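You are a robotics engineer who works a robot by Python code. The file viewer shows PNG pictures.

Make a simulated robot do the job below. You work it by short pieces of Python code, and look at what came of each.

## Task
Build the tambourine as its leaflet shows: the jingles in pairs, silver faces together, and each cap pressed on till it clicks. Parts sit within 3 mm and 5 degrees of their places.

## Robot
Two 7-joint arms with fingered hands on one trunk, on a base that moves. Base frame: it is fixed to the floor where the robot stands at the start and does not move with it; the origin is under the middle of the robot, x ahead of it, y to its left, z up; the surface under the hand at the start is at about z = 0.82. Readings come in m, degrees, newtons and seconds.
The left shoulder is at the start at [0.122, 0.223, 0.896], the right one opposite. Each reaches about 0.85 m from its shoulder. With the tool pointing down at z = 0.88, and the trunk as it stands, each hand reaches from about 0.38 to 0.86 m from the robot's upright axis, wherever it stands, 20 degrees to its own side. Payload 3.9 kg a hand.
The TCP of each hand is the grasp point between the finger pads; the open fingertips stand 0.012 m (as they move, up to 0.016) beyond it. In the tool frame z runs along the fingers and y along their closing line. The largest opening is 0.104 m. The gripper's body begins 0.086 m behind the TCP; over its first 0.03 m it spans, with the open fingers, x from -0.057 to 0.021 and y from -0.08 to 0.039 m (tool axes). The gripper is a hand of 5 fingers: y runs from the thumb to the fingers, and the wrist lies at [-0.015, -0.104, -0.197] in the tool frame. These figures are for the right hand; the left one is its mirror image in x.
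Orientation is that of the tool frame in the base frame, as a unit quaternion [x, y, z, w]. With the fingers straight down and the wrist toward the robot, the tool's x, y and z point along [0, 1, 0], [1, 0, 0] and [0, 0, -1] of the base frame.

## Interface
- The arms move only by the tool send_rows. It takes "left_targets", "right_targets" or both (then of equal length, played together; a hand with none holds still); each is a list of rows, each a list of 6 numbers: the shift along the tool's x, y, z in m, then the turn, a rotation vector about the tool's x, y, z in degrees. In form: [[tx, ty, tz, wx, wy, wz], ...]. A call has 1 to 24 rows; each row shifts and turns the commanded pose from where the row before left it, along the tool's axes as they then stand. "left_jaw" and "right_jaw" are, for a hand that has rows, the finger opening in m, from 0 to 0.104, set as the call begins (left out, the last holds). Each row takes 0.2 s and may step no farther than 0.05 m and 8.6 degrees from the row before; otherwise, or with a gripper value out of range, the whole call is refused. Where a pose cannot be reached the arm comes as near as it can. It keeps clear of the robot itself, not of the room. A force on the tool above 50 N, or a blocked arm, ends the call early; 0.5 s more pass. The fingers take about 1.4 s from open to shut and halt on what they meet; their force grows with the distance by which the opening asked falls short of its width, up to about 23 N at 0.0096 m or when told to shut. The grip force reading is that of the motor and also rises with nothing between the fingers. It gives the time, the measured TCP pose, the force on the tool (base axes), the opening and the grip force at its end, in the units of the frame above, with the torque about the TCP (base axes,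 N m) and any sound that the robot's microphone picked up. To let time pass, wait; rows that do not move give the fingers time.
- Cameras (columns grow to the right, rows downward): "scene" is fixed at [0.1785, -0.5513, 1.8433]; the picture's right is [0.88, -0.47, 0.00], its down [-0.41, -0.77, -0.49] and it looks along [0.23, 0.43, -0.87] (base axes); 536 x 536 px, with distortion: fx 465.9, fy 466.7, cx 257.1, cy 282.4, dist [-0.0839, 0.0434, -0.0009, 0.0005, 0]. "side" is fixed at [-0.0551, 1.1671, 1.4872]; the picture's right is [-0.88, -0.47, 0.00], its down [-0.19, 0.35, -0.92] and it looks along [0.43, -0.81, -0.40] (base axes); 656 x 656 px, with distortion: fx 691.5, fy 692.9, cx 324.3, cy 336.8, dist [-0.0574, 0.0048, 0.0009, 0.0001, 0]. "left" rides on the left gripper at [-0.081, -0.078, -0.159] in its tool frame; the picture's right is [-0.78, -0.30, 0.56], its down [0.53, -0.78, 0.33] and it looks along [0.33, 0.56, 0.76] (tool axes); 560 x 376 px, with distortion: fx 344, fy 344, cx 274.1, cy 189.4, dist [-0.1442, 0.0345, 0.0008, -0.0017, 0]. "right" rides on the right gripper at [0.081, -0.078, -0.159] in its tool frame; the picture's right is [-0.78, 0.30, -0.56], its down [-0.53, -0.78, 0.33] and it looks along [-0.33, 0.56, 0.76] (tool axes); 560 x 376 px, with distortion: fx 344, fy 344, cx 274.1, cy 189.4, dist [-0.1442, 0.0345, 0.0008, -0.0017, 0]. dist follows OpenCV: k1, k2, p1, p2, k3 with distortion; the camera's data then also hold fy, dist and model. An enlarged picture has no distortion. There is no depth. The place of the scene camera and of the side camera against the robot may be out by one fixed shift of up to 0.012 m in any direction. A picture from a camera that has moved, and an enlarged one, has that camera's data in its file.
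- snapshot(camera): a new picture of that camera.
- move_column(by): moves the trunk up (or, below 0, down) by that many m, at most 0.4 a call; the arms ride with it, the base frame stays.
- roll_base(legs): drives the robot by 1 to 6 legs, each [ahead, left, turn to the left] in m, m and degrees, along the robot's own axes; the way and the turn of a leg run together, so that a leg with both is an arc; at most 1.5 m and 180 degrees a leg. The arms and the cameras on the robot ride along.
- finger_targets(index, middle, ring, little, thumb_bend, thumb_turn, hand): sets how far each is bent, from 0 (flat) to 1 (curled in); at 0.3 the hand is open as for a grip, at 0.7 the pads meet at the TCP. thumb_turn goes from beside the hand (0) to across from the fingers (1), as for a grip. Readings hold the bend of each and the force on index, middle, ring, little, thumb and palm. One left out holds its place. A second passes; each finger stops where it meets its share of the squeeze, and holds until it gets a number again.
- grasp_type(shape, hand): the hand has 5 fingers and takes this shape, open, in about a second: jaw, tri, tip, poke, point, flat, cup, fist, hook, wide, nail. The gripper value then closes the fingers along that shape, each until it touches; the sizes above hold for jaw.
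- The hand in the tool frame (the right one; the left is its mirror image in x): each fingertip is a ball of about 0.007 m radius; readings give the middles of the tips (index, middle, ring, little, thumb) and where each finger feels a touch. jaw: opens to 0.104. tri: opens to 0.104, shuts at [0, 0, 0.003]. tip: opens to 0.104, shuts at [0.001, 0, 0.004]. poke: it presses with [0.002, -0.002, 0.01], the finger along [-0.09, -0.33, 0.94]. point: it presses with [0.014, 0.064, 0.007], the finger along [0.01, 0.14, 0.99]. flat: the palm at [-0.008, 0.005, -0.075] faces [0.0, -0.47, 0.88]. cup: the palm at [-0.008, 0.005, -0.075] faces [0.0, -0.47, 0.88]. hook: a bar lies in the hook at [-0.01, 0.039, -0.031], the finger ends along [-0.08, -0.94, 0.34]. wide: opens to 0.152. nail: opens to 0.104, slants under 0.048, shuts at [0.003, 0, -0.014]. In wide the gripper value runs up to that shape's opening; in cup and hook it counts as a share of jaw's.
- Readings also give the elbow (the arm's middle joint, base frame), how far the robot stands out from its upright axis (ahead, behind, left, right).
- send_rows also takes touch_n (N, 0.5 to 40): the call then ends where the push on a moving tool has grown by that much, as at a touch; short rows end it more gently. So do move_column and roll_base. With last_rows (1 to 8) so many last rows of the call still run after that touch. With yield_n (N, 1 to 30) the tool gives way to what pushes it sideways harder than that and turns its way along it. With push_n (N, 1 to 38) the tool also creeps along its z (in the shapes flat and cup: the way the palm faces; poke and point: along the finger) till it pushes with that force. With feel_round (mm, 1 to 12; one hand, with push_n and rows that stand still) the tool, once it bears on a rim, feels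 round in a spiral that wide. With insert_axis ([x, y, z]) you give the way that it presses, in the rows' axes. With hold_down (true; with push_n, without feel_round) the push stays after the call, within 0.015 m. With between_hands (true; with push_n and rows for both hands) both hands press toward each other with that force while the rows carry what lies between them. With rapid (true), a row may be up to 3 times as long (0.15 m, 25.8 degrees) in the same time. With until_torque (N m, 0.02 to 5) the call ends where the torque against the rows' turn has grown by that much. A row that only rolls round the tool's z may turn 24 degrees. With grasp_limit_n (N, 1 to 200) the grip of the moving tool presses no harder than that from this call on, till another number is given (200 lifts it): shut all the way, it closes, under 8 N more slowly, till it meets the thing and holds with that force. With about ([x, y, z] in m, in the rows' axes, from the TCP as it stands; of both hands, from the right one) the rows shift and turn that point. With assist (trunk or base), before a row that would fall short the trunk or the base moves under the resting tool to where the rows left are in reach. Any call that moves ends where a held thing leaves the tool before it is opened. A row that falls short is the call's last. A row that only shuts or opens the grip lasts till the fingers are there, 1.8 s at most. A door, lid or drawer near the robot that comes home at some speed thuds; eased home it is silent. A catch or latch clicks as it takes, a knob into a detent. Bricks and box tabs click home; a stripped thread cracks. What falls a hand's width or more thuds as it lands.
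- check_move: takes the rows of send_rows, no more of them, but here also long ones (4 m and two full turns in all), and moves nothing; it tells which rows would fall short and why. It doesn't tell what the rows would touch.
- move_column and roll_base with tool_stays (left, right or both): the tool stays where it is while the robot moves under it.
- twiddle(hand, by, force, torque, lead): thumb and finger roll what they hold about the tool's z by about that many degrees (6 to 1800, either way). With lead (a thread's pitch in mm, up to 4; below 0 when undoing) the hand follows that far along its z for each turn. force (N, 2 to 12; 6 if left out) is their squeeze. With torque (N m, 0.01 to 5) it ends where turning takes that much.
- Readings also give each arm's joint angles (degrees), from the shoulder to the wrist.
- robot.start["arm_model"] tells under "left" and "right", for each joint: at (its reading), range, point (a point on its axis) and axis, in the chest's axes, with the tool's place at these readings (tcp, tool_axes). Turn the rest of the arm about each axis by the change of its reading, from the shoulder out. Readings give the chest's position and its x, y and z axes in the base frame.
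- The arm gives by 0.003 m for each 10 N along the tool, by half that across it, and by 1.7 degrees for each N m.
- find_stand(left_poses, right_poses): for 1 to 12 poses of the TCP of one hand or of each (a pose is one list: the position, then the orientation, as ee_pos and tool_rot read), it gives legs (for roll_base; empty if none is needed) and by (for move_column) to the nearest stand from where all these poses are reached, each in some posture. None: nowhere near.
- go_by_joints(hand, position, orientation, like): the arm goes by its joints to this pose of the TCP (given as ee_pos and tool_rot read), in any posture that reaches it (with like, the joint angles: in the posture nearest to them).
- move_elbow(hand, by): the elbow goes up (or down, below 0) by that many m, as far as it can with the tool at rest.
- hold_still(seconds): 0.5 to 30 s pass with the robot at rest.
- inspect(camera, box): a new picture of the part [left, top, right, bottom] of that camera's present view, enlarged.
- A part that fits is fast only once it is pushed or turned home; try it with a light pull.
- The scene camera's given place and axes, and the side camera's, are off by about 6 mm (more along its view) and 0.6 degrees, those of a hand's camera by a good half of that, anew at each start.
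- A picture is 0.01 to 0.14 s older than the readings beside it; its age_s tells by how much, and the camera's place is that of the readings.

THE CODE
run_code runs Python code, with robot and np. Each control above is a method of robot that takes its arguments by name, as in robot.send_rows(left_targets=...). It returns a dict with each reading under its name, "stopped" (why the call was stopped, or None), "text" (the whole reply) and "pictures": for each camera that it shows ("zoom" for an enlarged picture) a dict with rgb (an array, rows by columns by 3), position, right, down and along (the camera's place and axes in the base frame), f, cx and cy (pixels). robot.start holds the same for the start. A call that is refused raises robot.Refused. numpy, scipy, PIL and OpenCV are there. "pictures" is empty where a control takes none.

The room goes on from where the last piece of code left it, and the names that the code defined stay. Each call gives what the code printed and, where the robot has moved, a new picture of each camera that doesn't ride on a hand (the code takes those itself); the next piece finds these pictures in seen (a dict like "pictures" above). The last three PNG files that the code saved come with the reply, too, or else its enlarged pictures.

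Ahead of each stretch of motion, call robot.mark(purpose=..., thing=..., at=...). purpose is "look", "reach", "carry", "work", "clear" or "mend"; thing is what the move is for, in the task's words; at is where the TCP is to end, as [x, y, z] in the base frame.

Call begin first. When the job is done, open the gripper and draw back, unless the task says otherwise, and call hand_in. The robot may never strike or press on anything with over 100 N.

Request:
begin()

```text
The code runs in /workdir/runs/start0.
clock: 0.0
left_ee_pos: [0.5882, 0.1359, 1.0816]
left_tool_rot: [0.707, 0.707, 0.0, -0.002]
left_ft_force: [-0.6, -0.3, -0.1]
left_ft_torque: [-0.02, 0.05, -0.05]
left_gripper_width: 0.1037
left_grasp_force: 0.0
left_shape: jaw
left_bend: [0.3, 0.3, 0.3, 0.3, 0.3, 0.97]
left_finger forces: [0.1, 0.0, 0.1, 0.0, 0.0, 0.1]
left_fingertips: [[-0.0059, 0.0574, 0.0029], [0.0112, 0.0582, 0.0042], [0.0287, 0.0602, -0.0002], [0.0434, 0.0564, -0.0192], [0.0, -0.0594, 0.0015]]
left_joint angles: [142.3, 22.3, -57.3, 73.0, 72.6, -115.4, 44.5]
left_elbow: [0.3864, 0.335, 1.0545]
right_ee_pos: [0.4039, -0.2934, 1.0557]
right_tool_rot: [0.708, 0.706, 0.0, 0.001]
right_ft_force: [-0.2, -0.5, -0.8]
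right_ft_torque: [-0.01, -0.02, -0.01]
right_gripper_width: 0.1034
right_grasp_force: 0.1
right_shape: jaw
right_bend: [0.3, 0.3, 0.3, 0.3, 0.3, 0.97]
right_finger forces: [0.0, 0.1, 0.1, 0.1, 0.0, 0.0]
right_fingertips: [[0.0057, 0.0585, 0.0035], [-0.0107, 0.0598, 0.0044], [-0.0289, 0.0592, -0.0001], [-0.0427, 0.0572, -0.0184], [0.0001, -0.0593, 0.0018]]
right_joint angles: [164.7, 61.5, -73.4, 106.8, -73.9, 115.4, -130.0]
right_elbow: [0.2276, -0.5019, 1.0334]
trunk travel left (down, up): [-0.05, 0.341]
robot x, y, heading: [0.0023, 0.0025, -0.1]
stands out: [0.665, 0.457, 0.411, 0.576]
chest position: [0.088, -0.0007, 0.9117]
chest axes: [[0.916, 0.0004, -0.4011], [0.0, 1.0, 0.0009], [0.4011, -0.0009, 0.916]]
at 0 s; pictures: scene, side
```

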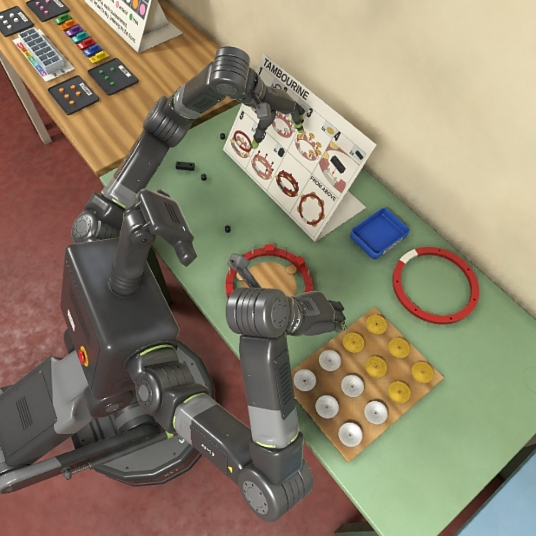

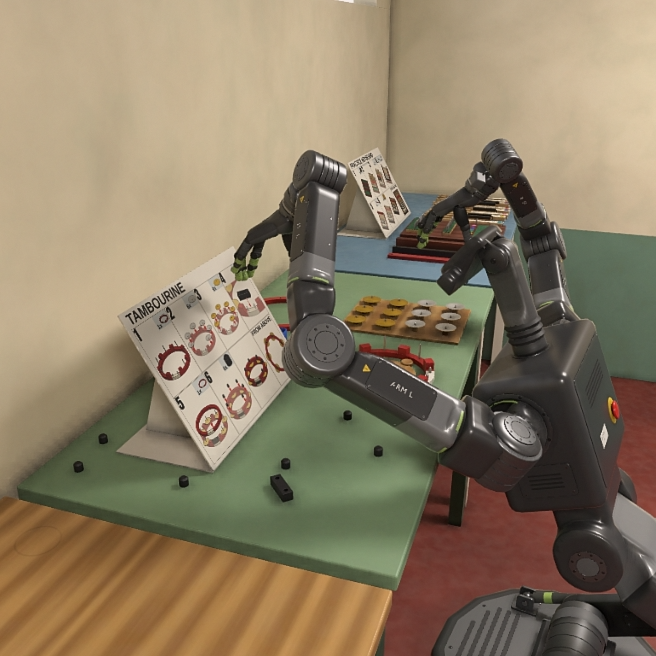

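```python
from PIL import Image
import cv2
print(robot.start.keys())
def sv(p,name,scale=1):
    im=Image.fromarray(np.asarray(p['rgb']).astype(np.uint8))
    if scale!=1: im=im.resize((int(im.width*scale),int(im.height*scale)),Image.LANCZOS)
    im.save(name)
r=robot.inspect(camera='scene',box=[215,50,385,250])
print(r['text']); print({k:(v if k!='rgb' else v.shape) for k,v in r['pictures']['zoom'].items()})
sv(r['pictures']['zoom'],'a.png')
r=robot.inspect(camera='side',box=[110,240,310,480])
sv(r['pictures']['zoom'],'b.png')
r=robot.snapshot(camera='left')
sv(r['pictures']['left'],'c.png',2)
print({k:(v if k!='rgb' else v.shape) for k,v in r['pictures']['left'].items()})
print(robot.start['arm_model'])
```

```text
dict_keys(['stopped', 'text', 'clock', 'left_ee_pos', 'left_tool_rot', 'left_ft_force', 'left_ft_torque', 'left_gripper_width', 'left_grasp_force', 'left_shape', 'left_bend', 'left_finger forces', 'left_fingertips', 'left_joint angles', 'left_elbow', 'right_ee_pos', 'right_tool_rot', 'right_ft_force', 'right_ft_torque', 'right_gripper_width', 'right_grasp_force', 'right_shape', 'right_bend', 'right_finger forces', 'right_fingertips', 'right_joint angles', 'right_elbow', 'trunk travel left (down, up)', 'robot x, y, heading', 'stands out', 'chest position', 'chest axes', 'pictures', 'arm_model'])
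2.62 times; it has an f, cx and cy of its own
{'position': array([ 0.1785, -0.5513,  1.8433]), 'right': array([ 0.8814, -0.4725,  0.    ]), 'down': array([-0.4121, -0.7688, -0.4891]), 'along': array([ 0.2311,  0.431 , -0.8723]), 'f': 1220.0, 'cx': 153.0, 'cy': 620.8, 'age_s': 0.087, 'rgb': (536, 536, 3)}
{'position': array([0.5107, 0.0551, 1.2416]), 'right': array([-0.2955, -0.7756, -0.5578]), 'down': array([-0.777 ,  0.5349, -0.3319]), 'along': array([ 0.5558,  0.3353, -0.7606]), 'f': 344.0, 'cx': 274.1, 'cy': 189.4, 'fy': 344.0, 'dist': array([-0.1442,  0.0345,  0.0008, -0.0017,  0.    ]), 'model': 'radial', 'age_s': 0.106, 'rgb': (376, 560, 3)}
{'left': {'at': [142.32, 22.28, -57.28, 72.97, 72.59, -115.39, 44.51], 'range': [[-66.0, 170.0], [-23.0, 147.0], [-147.0, 147.0], [2.0, 144.0], [-164.0, 164.0], [-115.0, 115.0], [-172.0, 172.0]], 'point': [[0.0371, 0.1544, -0.0003], [0.0371, 0.2239, -0.0004], [0.0925, 0.2612, 0.0717], [0.217, 0.3327, 0.2516], [0.2234, 0.2833, 0.337], [0.2111, 0.1532, 0.4958], [0.2591, 0.1532, 0.4689]], 'axis': [[-0.0004, -1.0, 0.0009], [-0.7934, 0.0008, 0.6087], [-0.5634, -0.3796, -0.7338], [0.7921, -0.5008, -0.3491], [0.0597, 0.6326, -0.7722], [-0.3426, -0.7136, -0.6111], [-0.8726, 0.0006, 0.4885]], 'slides': [False, False, False, False, False, False, False], 'tcp': [0.3862, 0.1381, 0.3573], 'tool_axes': [[0.0003, 1.0, -0.0008], [0.9152, 0.0001, 0.4029], [0.4029, -0.0009, -0.9152]]}, 'right': {'at': [164.7, 61.5, -73.41, 106.83, -73.91, 115.36, -130.04], 'range': [[-66.0, 170.0], [-23.0, 147.0], [-147.0, 147.0], [2.0, 144.0], [-164.0, 164.0], [-115.0, 115.0], [-172.0, 172.0]], 'point': [[0.037, -0.1527, -0.0001], [0.037, -0.2222, 0.0], [0.0492, -0.3085, 0.0453], [0.0765, -0.5008, 0.1689], [0.0699, -0.4479, 0.2521], [0.0515, -0.3055, 0.3993], [0.0995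, -0.3055, 0.3724]], 'axis': [[-0.0004, -1.0, 0.0009], [0.9654, -0.0006, -0.2608], [0.1241, -0.8784, 0.4615], [-0.9907, -0.1359, 0.0078], [-0.0894, 0.6928, 0.7155], [-0.3731, 0.6428, -0.669], [0.8728, -0.0014, -0.4881]], 'slides': [False, False, False, False, False, False, False], 'tcp': [0.2266, -0.2908, 0.2609], 'tool_axes': [[0.0009, 1.0, -0.0012], [0.9151, -0.0003, 0.4033], [0.4033, -0.0015, -0.9151]]}}
at 0 s; pictures: a.png, b.png, c.png
```

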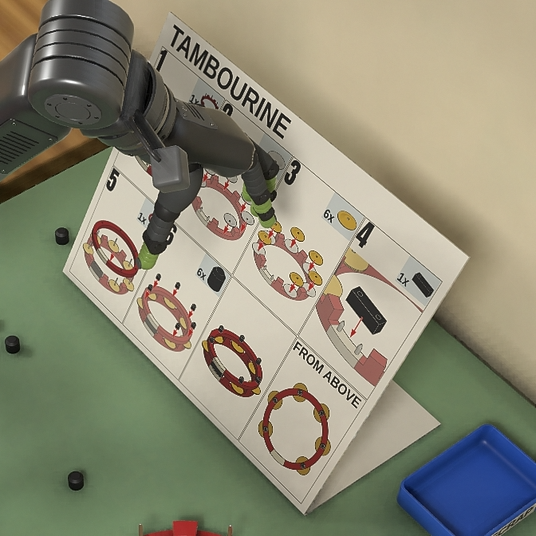

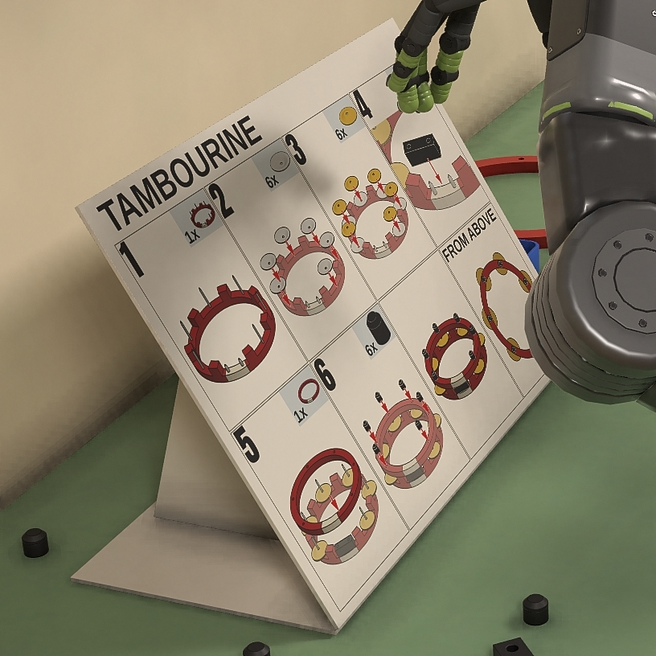

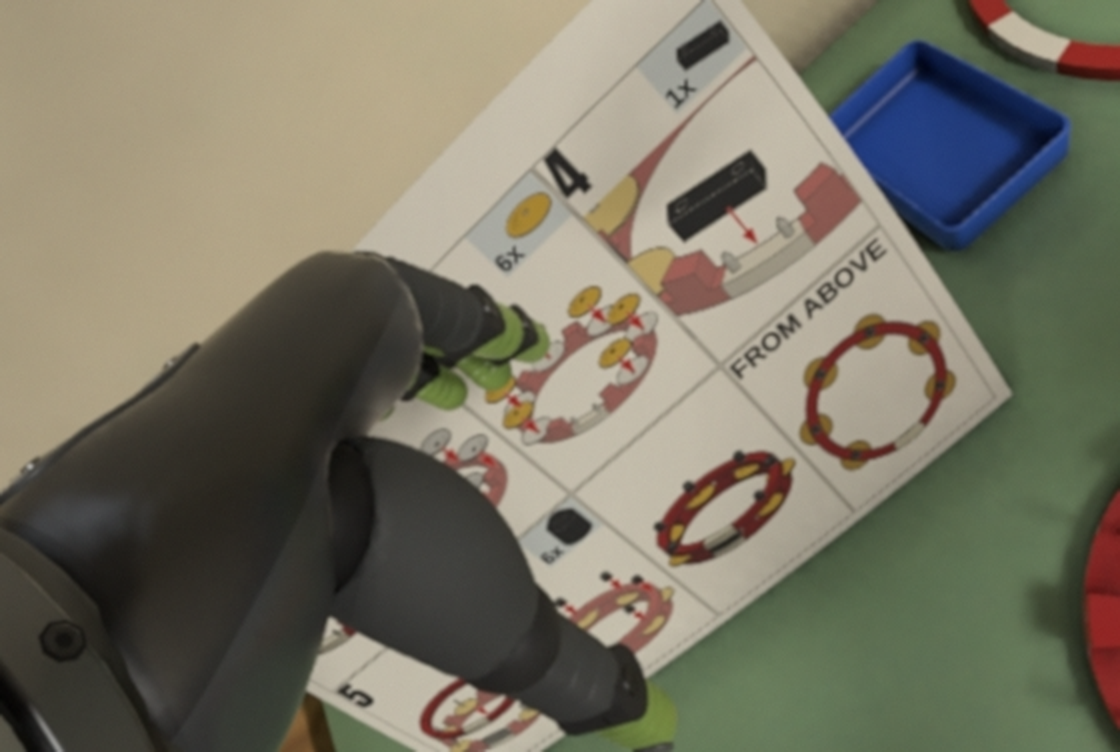

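```python
def zoom(cam,box,name=None,scale=1):
    r=robot.inspect(camera=cam,box=box); p=r['pictures']['zoom']
    if name: sv(p,name,scale)
    return p
zoom('side',[150,270,260,380],'a.png',1.5)
zoom('side',[180,360,290,470],'b.png',1.5)
zoom('scene',[290,115,380,205],'c.png',1.5)
```

```text
at 0 s; pictures: a.png, b.png, c.png
```

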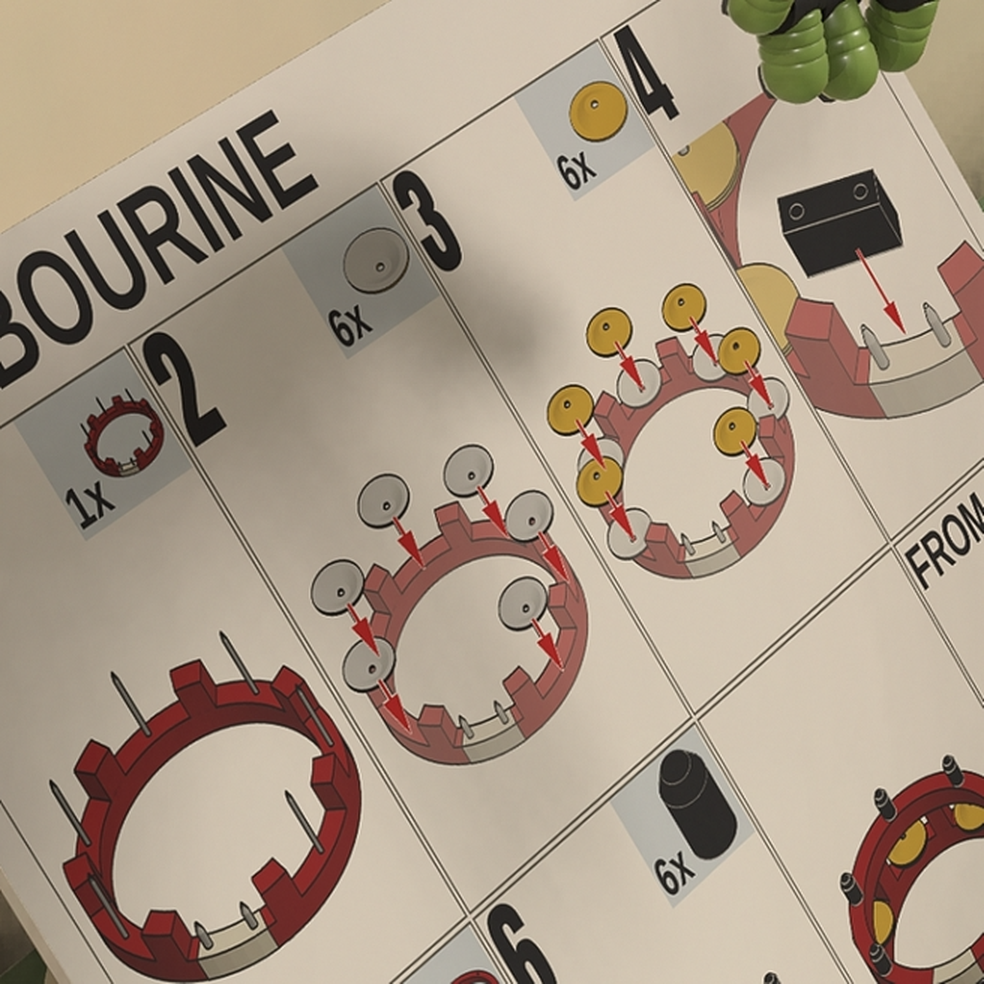

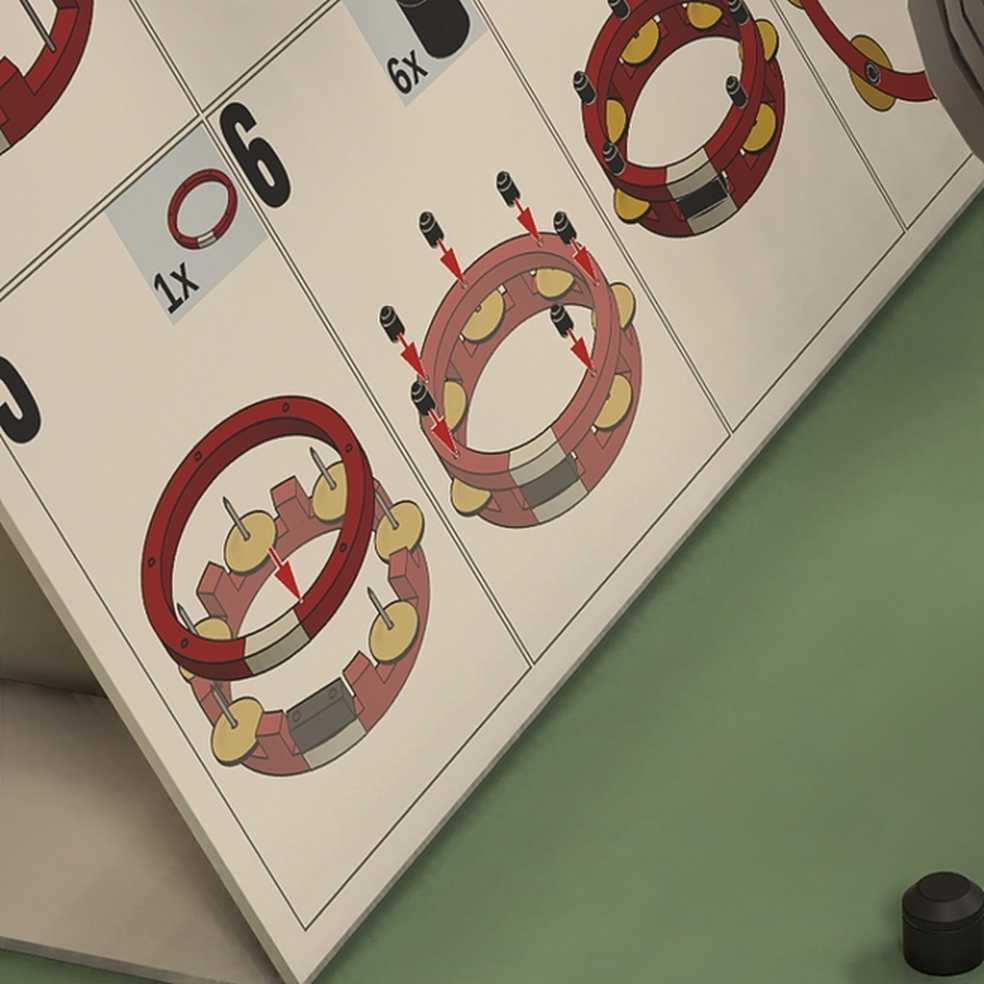

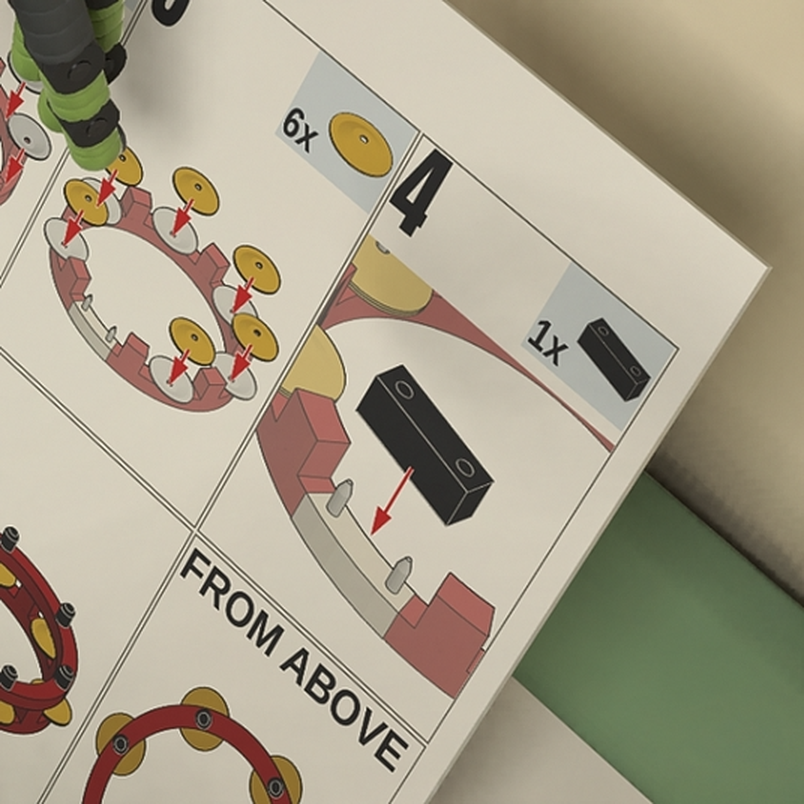

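```python
zoom('scene',[215,225,325,335],'a.png',1.8)
zoom('scene',[285,300,450,465],'b.png',1.8)
zoom('scene',[345,195,495,345],'c.png',1.8)
```

```text
at 0 s; pictures: a.png, b.png, c.png
```

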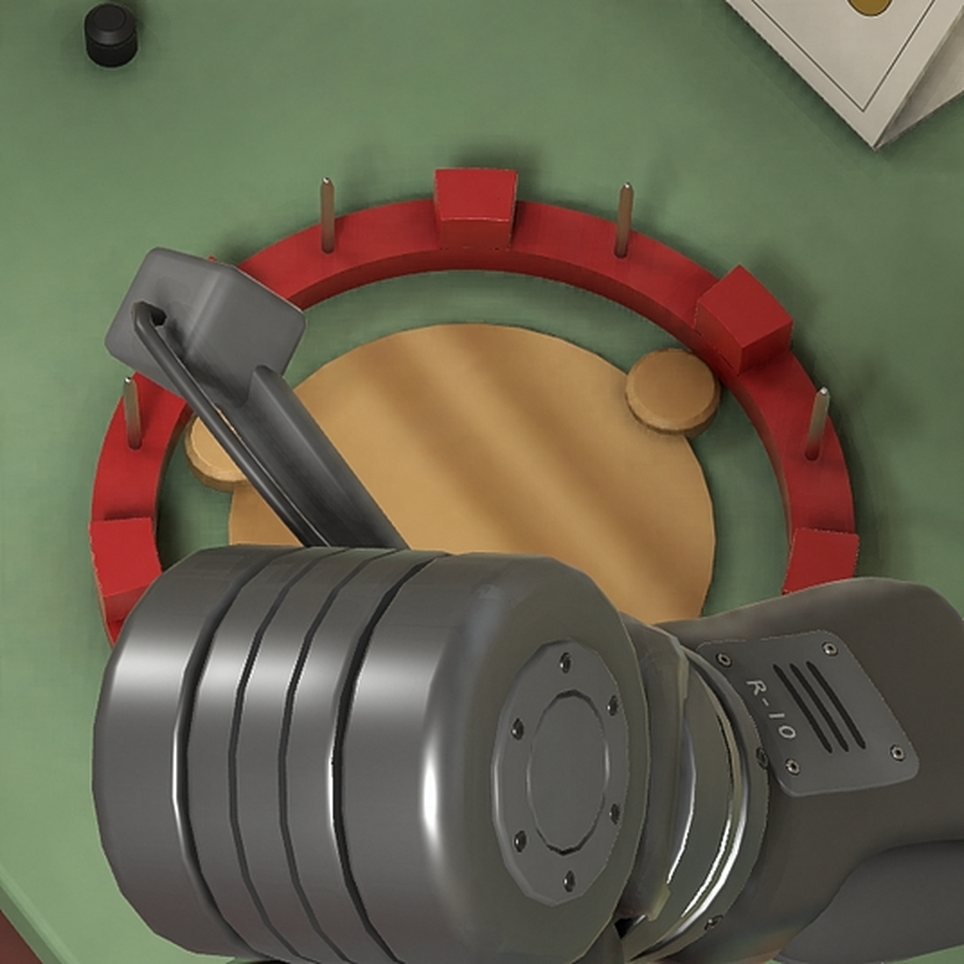

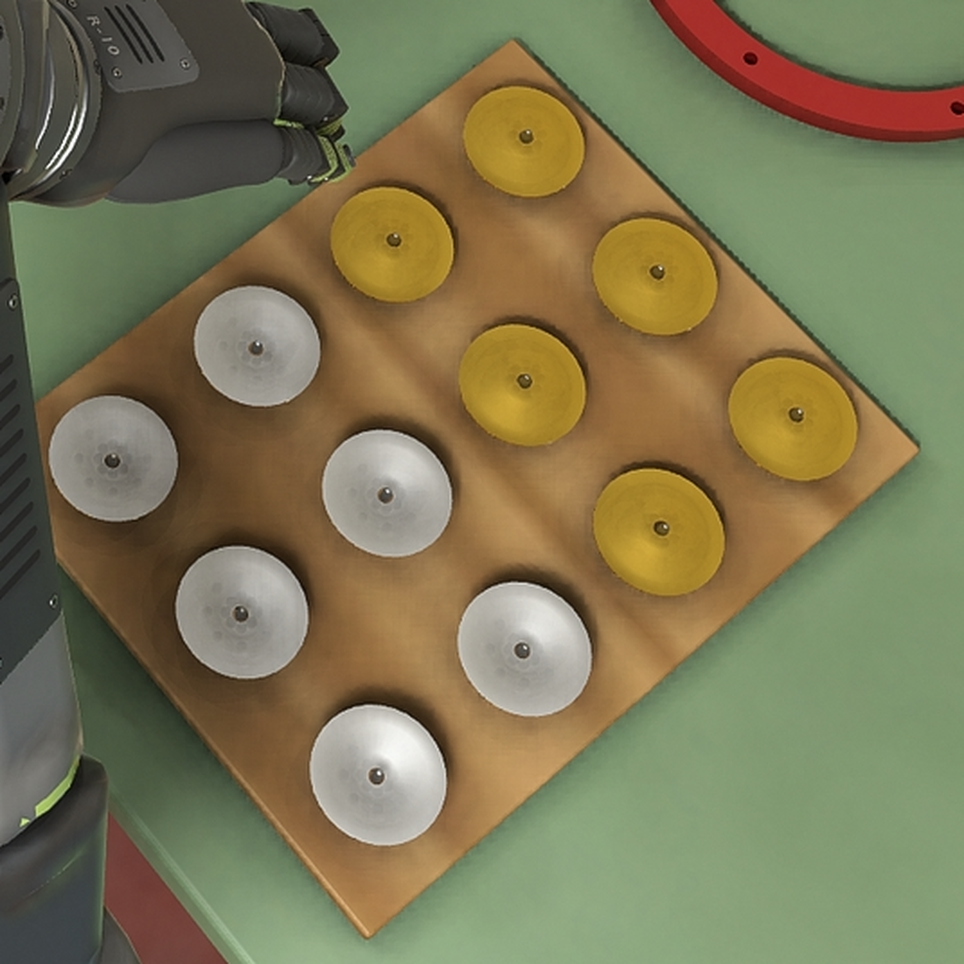

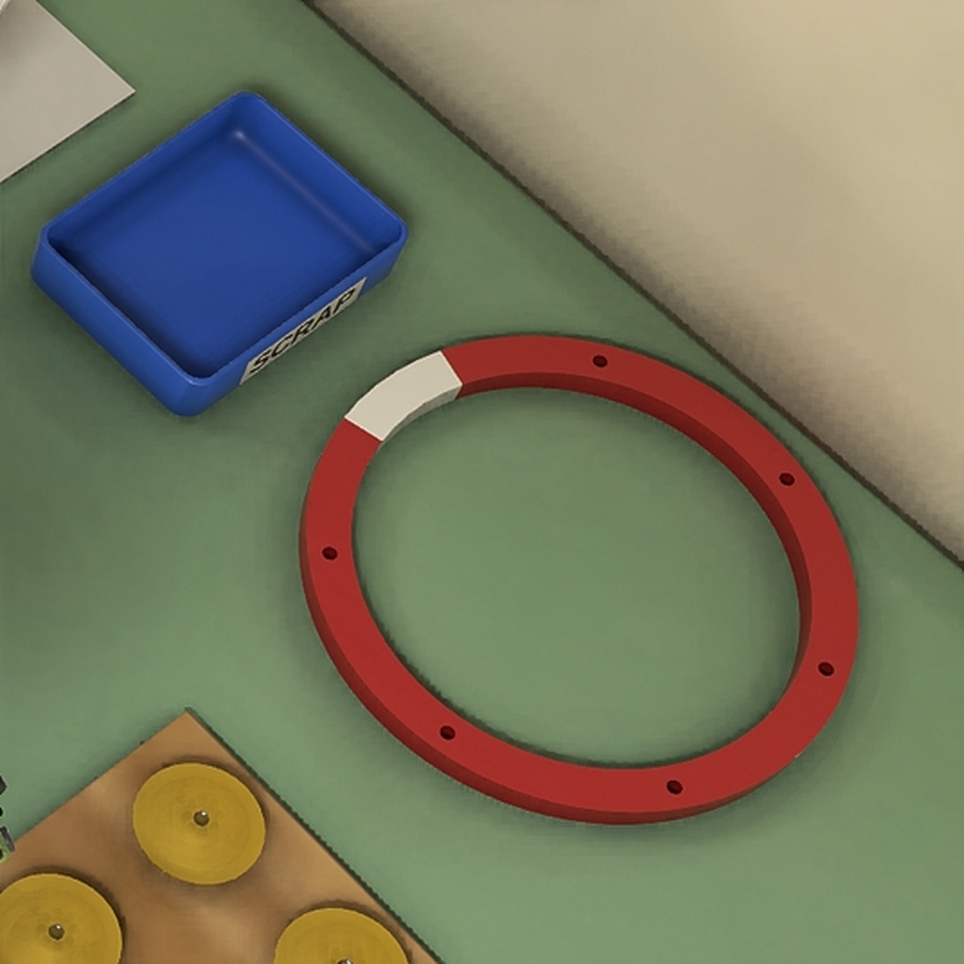

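```python
zoom('side',[340,280,480,420],'a.png',1.6)
zoom('side',[160,390,400,530],'b.png',1.6)
r=robot.snapshot(camera='right')
sv(r['pictures']['right'],'c.png',2)
```

```text
at 0 s; pictures: a.png, b.png, c.png
```

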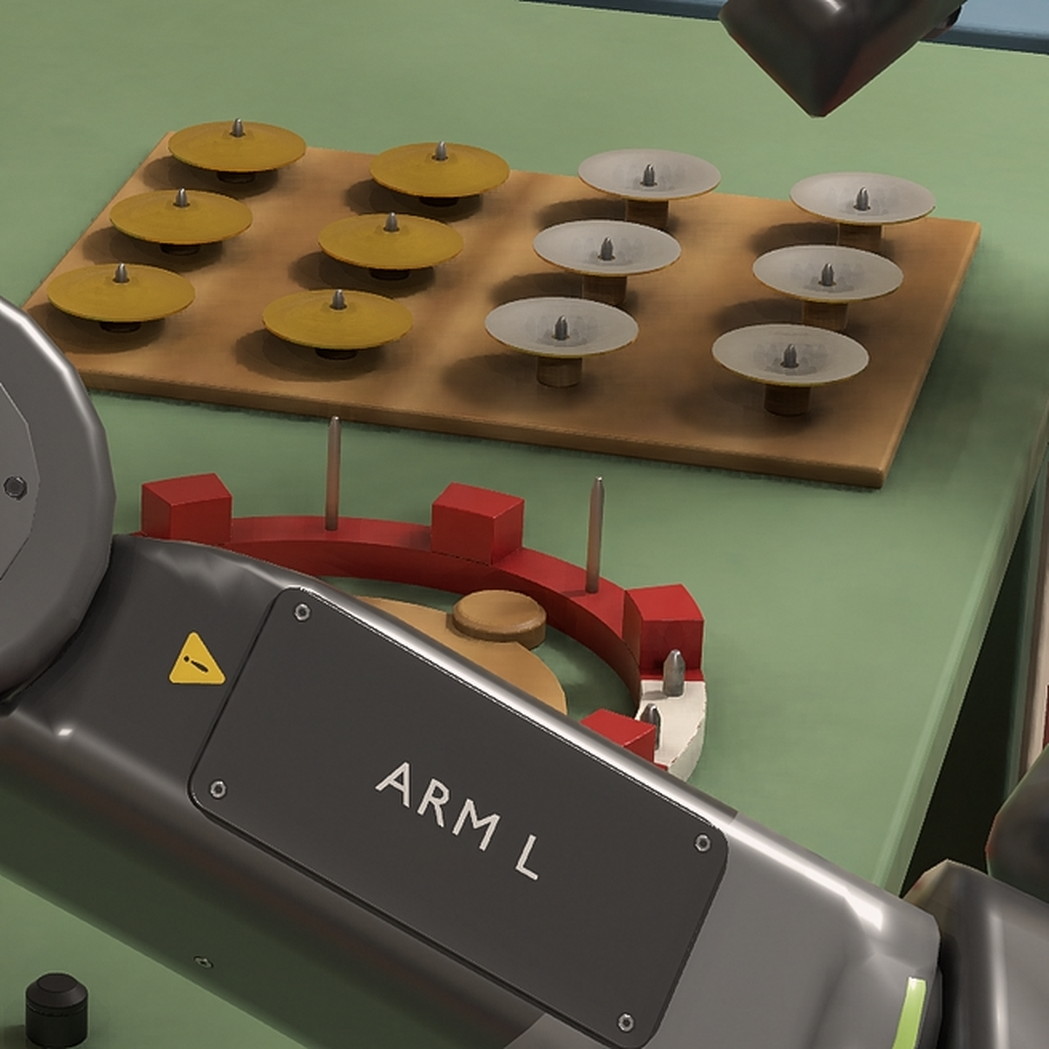

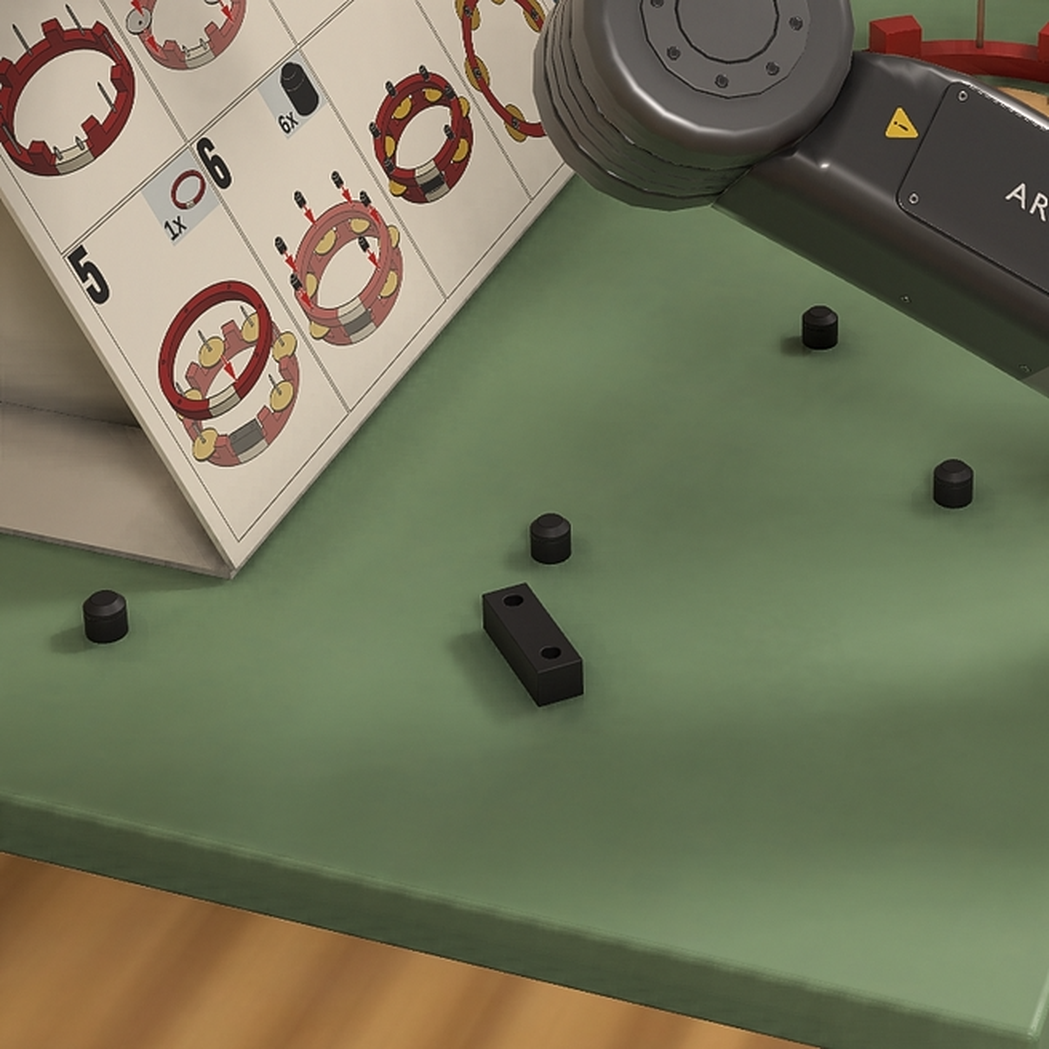

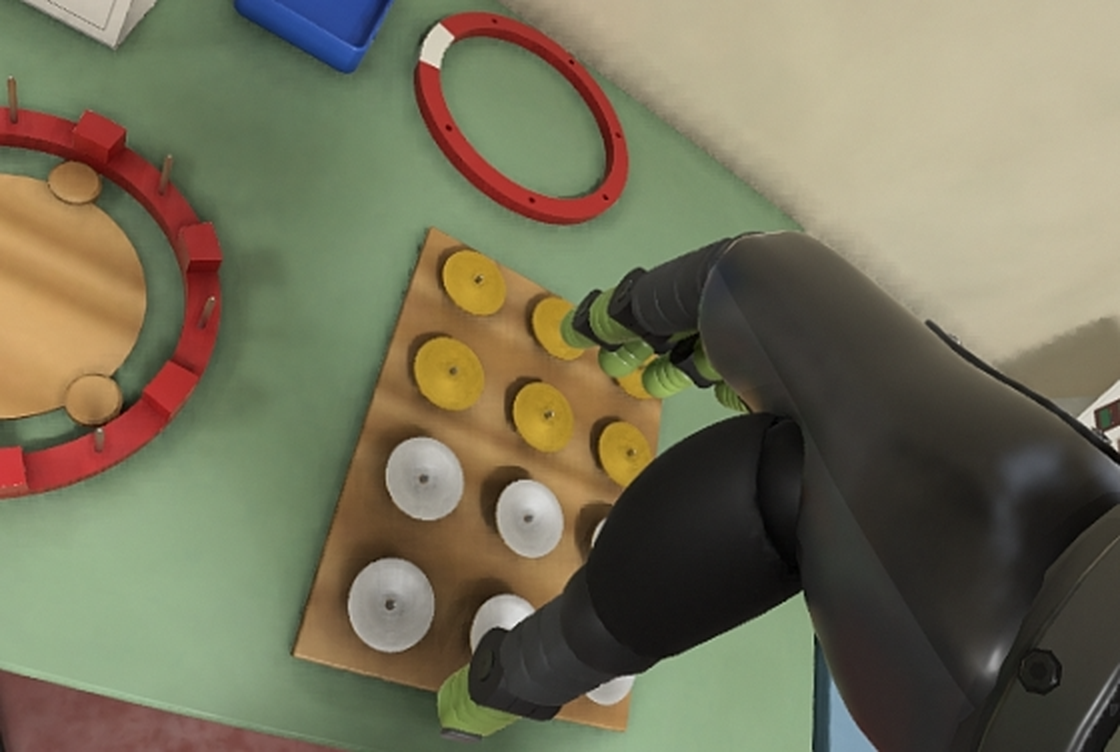

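```python
zoom('side',[50,400,210,520],'a.png',1.6)
zoom('scene',[140,110,260,250],'b.png',1.8)
zoom('scene',[220,130,340,250],'c.png',1.8)
```

```text
at 0 s; pictures: a.png, b.png, c.png
```

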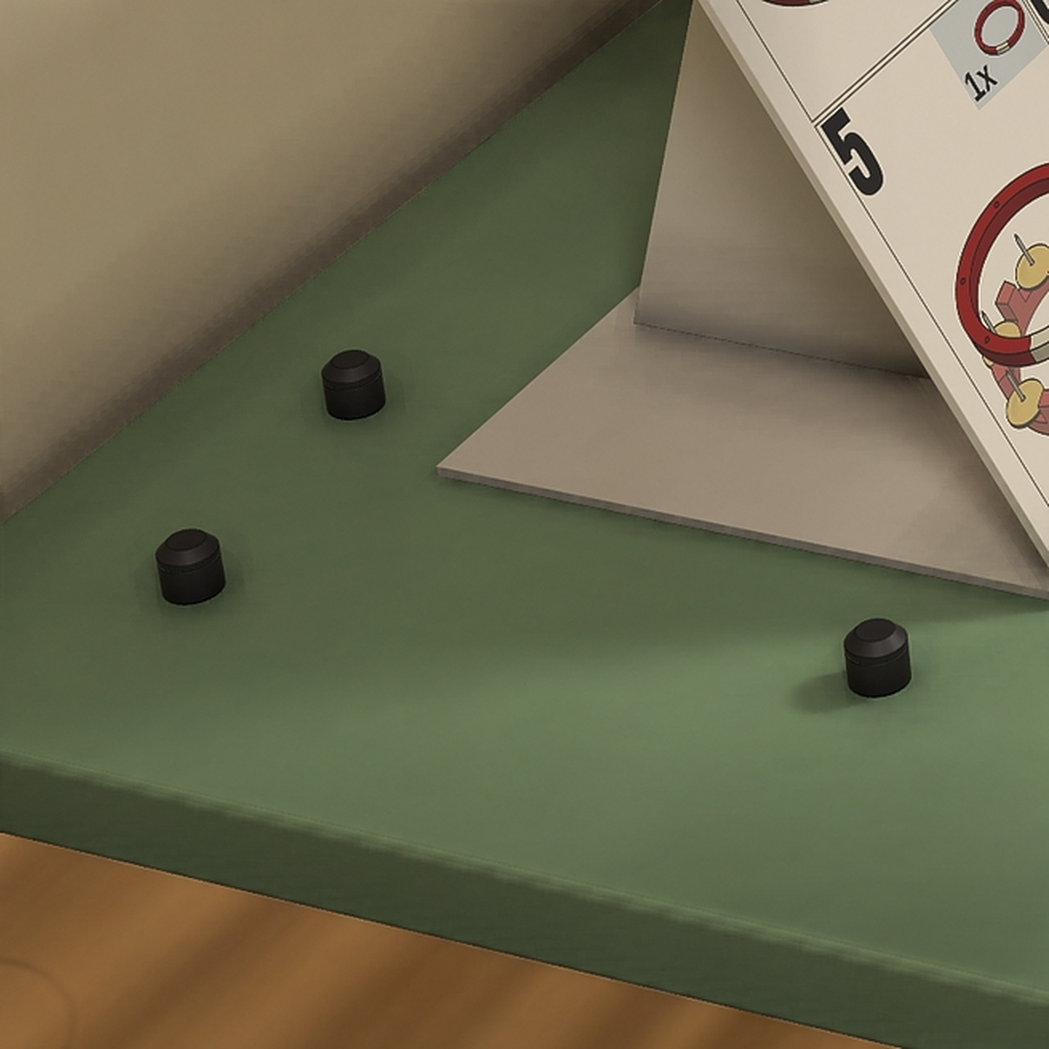

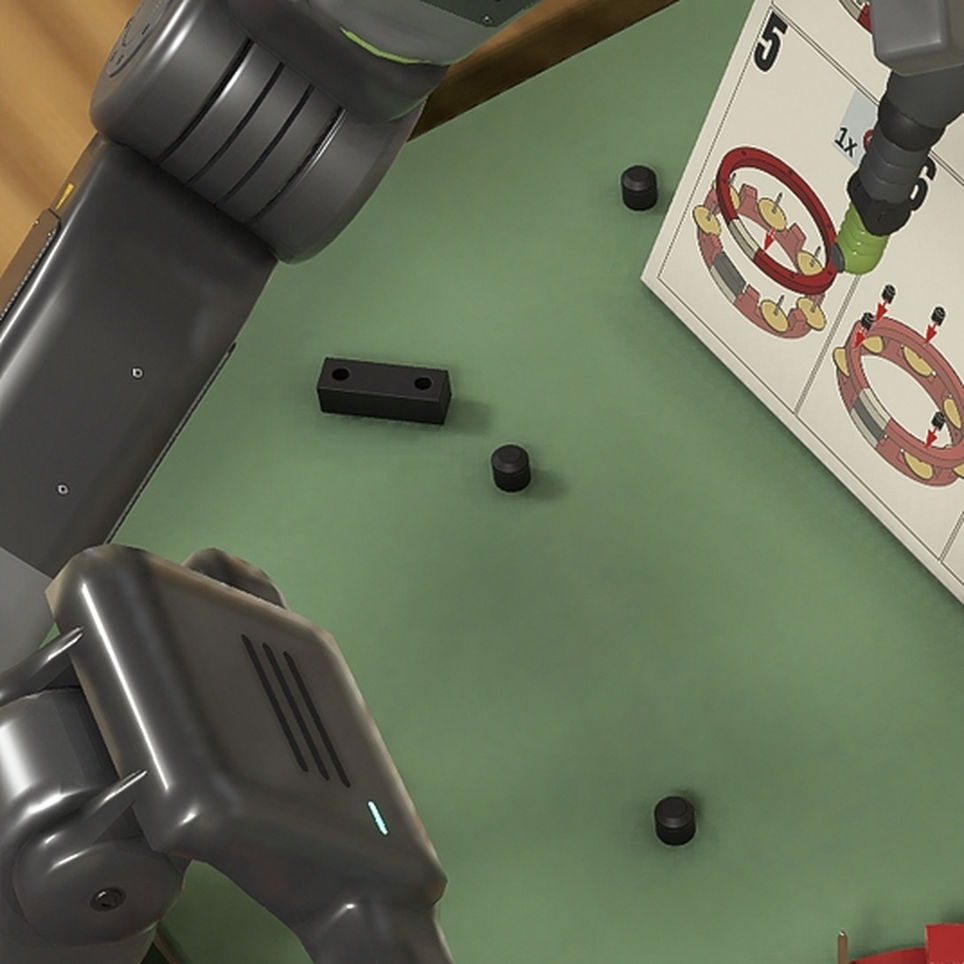

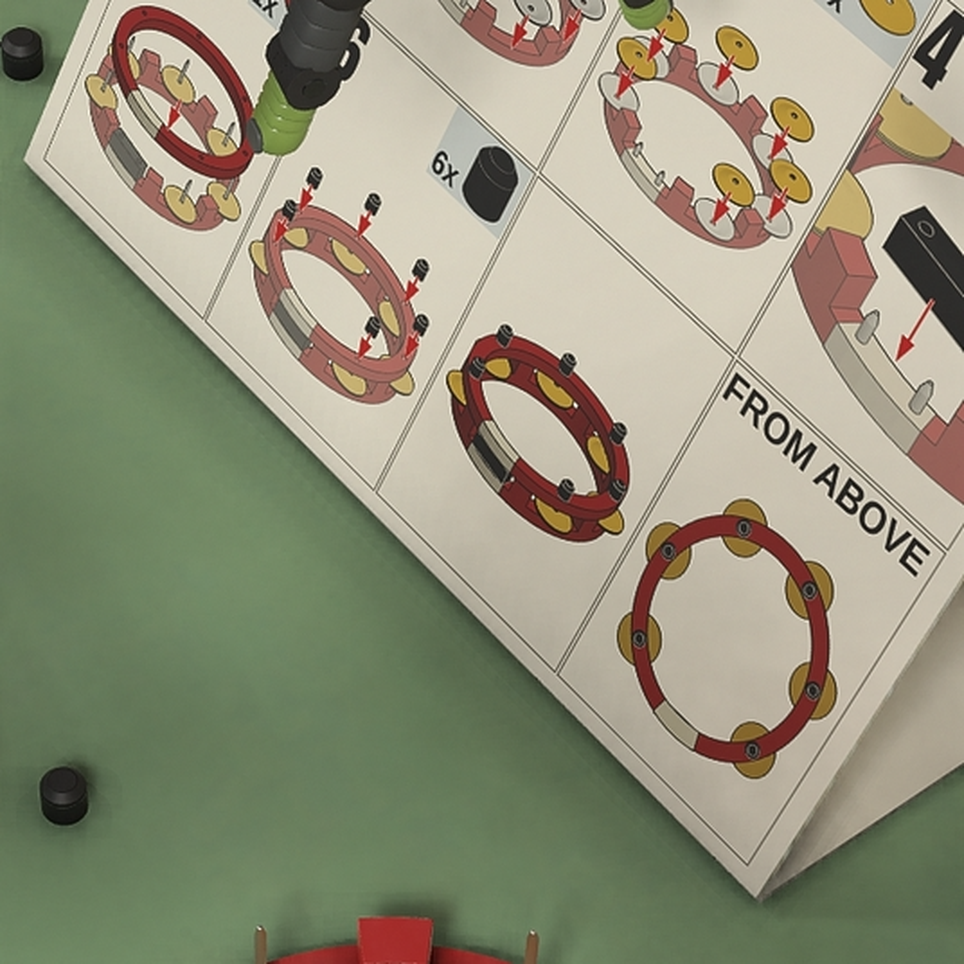

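```python
from scipy.spatial.transform import Rotation as Rot
from scipy.optimize import least_squares
import pickle, json
np.set_printoptions(precision=4,suppress=True,linewidth=160)
def camR(p):
    M=np.array([p['right'],p['down'],p['along']],float).T
    U,_,Vt=np.linalg.svd(M); return U@Vt
def norm_xy(p,uv):
    uv=np.atleast_2d(np.array(uv,float))
    if 'dist' in p and p['dist'] is not None:
        K=np.array([[p['f'],0,p['cx']],[0,p.get('fy',p['f']),p['cy']],[0,0,1]])
        return cv2.undistortPointsIter(uv.reshape(-1,1,2),K,np.array(p['dist'],float),None,None,(3,50,1e-10)).reshape(-1,2)
    return np.c_[(uv[:,0]-p['cx'])/p['f'],(uv[:,1]-p['cy'])/p.get('fy',p['f'])]
def ray(p,uv):
    n=norm_xy(p,uv)[0]; d=camR(p)@np.r_[n,1]; return np.array(p['position'],float),d/np.linalg.norm(d)
def proj(p,X):
    X=np.atleast_2d(X); c=(X-p['position'])@camR(p); x=c[:,0]/c[:,2]; y=c[:,1]/c[:,2]
    if 'dist' in p and p['dist'] is not None:
        k1,k2,p1,p2,k3=p['dist']; r2=x*x+y*y; k=1+k1*r2+k2*r2**2+k3*r2**3
        x,y=x*k+2*p1*x*y+p2*(r2+2*x*x), y*k+p1*(r2+2*y*y)+2*p2*x*y
    return np.c_[p['cx']+p['f']*x,p['cy']+p.get('fy',p['f'])*y]
def onz(p,uv,z):
    o,d=ray(p,uv); return o+d*(z-o[2])/d[2]
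def tri(rays):
    A=np.zeros((3,3));b=np.zeros(3)
    for o,d in rays:
        M=np.eye(3)-np.outer(d,d);A+=M;b+=M@o
    X=np.linalg.solve(A,b); return X,[np.linalg.norm(np.cross(X-o,d)) for o,d in rays]
S0=robot.start['pictures']; print({k:(v if k!='rgb' else v.shape) for k,v in S0['scene'].items()})
ps=zoom('scene',[285,300,450,465]); pd=zoom('side',[340,280,480,420]); pr=robot.snapshot(camera='right')['pictures']['right']
sc=[(526,135),(657,270),(796,412),(394,238),(525,379),(662,526),(256,346),(385,493),(522,648),(112,458),(241,612),(377,774)]
sd=[(122,264),(182,190),(238,119),(338,290),(391,212),(442,142),(561,315),(607,237),(650,164),(791,344),(828,263),(864,188)]
for a,b in zip(sc,sd):
    X,e=tri([ray(ps,np.array(a)/1.8),ray(pd,np.array(b)/1.6)]); print(X,np.round(e,4), proj(pr,X)*2)
for uv in [(103,442),(79,470),(184,484),(286,466),(347,418),(378,454),(282,492)]:
    print('cap',onz(S0['side'],uv,0.82))
for uv in [(269,287),(436,286),(380,232),(222,148),(318,240),(365,208),(105,175),(380,530),(536,315)]:
    print('sc',uv,onz(S0['scene'],uv,0.82))
```

```text
{'position': array([ 0.1785, -0.5513,  1.8433]), 'right': array([ 0.8814, -0.4725,  0.    ]), 'down': array([-0.4121, -0.7688, -0.4891]), 'along': array([ 0.2311,  0.431 , -0.8723]), 'f': 465.9, 'cx': 257.1, 'cy': 282.4, 'fy': 466.7, 'dist': array([-0.0839,  0.0434, -0.0009,  0.0005,  0.    ]), 'model': 'radial', 'age_s': 0.087, 'rgb': (536, 536, 3)}
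[ 0.6351 -0.29    0.847 ] [0.0029 0.0029] [[472.3225 268.998 ]]
[ 0.647  -0.363   0.8468] [0.0028 0.0028] [[557.9207 315.6416]]
[ 0.6589 -0.4362  0.8473] [0.0028 0.0028] [[634.4188 357.0097]]
[ 0.5618 -0.3021  0.8472] [0.003 0.003] [[446.7407 358.3605]]
[ 0.5738 -0.3755  0.8475] [0.0028 0.0028] [[541.7545 403.0674]]
[ 0.5852 -0.448   0.8476] [0.0033 0.0033] [[623.7111 442.2143]]
[ 0.4881 -0.3144  0.8479] [0.003 0.003] [[417.6382 464.5525]]
[ 0.4998 -0.3875  0.8478] [0.003 0.003] [[521.5646 505.7454]]
[ 0.5116 -0.4605  0.8479] [0.0031 0.0031] [[611.7076 540.4518]]
[ 0.4143 -0.3264  0.8477] [0.0035 0.0035] [[383.2359 589.2852]]
[ 0.4265 -0.3999  0.8477] [0.0034 0.0034] [[498.7771 623.7013]]
[ 0.4383 -0.4729  0.8479] [0.0036 0.0036] [[597.0719 651.6952]]
cap [0.7956 0.421  0.82  ]
cap [0.7675 0.5059 0.82  ]
cap [0.5862 0.452  0.82  ]
cap [0.4664 0.3287 0.82  ]
cap [0.4466 0.1362 0.82  ]
cap [0.3438 0.2217 0.82  ]
cap [0.4344 0.3944 0.82  ]
sc (269, 287) [ 0.4696 -0.0713  0.82  ]
sc (436, 286) [ 0.8443 -0.2693  0.82  ]
sc (380, 232) [ 0.8153 -0.0652  0.82  ]
sc (222, 148) [0.5758 0.4148 0.82  ]
sc (318, 240) [ 0.6532 -0.0085  0.82  ]
sc (365, 208) [0.8261 0.0213 0.82  ]
sc (105, 175) [0.2266 0.4827 0.82  ]
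sc (380, 530) [ 0.3987 -0.6553  0.82  ]
sc (536, 315) [ 1.0158 -0.4548  0.82  ]
at 0 s; pictures: 017_zoom.png, 018_zoom.png
```

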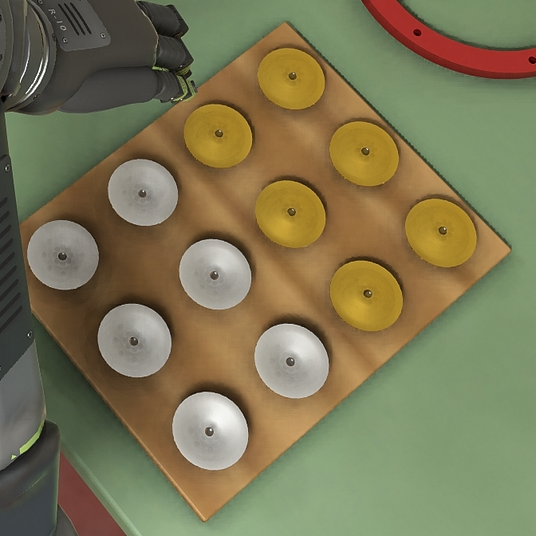

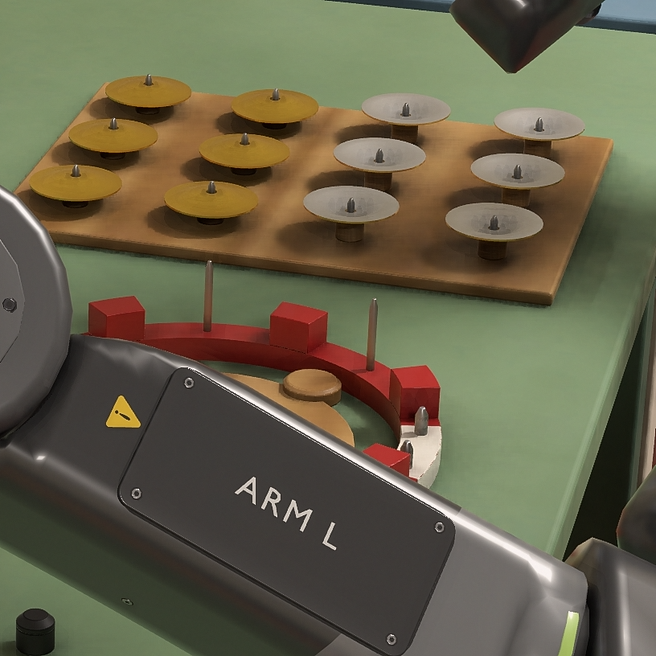

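```python
def zat(cam,X,half,name=None,scale=1,base=None):
    # zoom around the 3D point X, half = half size in px of the plain picture
    p=base if base is not None else (robot.start['pictures'][cam] if cam in('scene','side') else robot.snapshot(camera=cam)['pictures'][cam])
    u,v=proj(p,X)[0]; H,W=p['rgb'].shape[:2]
    hw=half*W/H
    u=min(max(u,hw),W-hw); v=min(max(v,half),H-half)
    return zoom(cam,[float(u-hw),float(v-half),float(u+hw),float(v+half)],name,scale)
p1=zat('side',[0.525,-0.308,0.84],30,'a.png',1.6); print(p1['f'],p1['cx'],p1['cy'],p1['rgb'].shape)
p2=zoom('right',[150,215,290,309],'b.png',2); print({k:(v if k!='rgb' else v.shape) for k,v in p2.items()})
p3=zoom('right',[0,140,140,260],'c.png',2); print({k:(v if k!='rgb' else v.shape) for k,v in p3.items()})
```

```text
7539.2 -485.6 483.9 (656, 656, 3)
{'position': array([ 0.3268, -0.2121,  1.2146]), 'right': array([ 0.2961, -0.7761,  0.5567]), 'down': array([-0.7779, -0.5341, -0.331 ]), 'along': array([ 0.5542, -0.3351, -0.762 ]), 'f': 1315.8, 'cx': 494.3, 'cy': -98.2, 'age_s': 0.104, 'rgb': (375, 560, 3)}
{'position': array([ 0.3268, -0.2121,  1.2146]), 'right': array([ 0.2961, -0.7761,  0.5567]), 'down': array([-0.7779, -0.5341, -0.331 ]), 'along': array([ 0.5542, -0.3351, -0.762 ]), 'f': 978.5, 'cx': 903.0, 'cy': 154.9, 'age_s': 0.104, 'rgb': (375, 560, 3)}
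at 0 s; pictures: a.png, b.png, c.png
```

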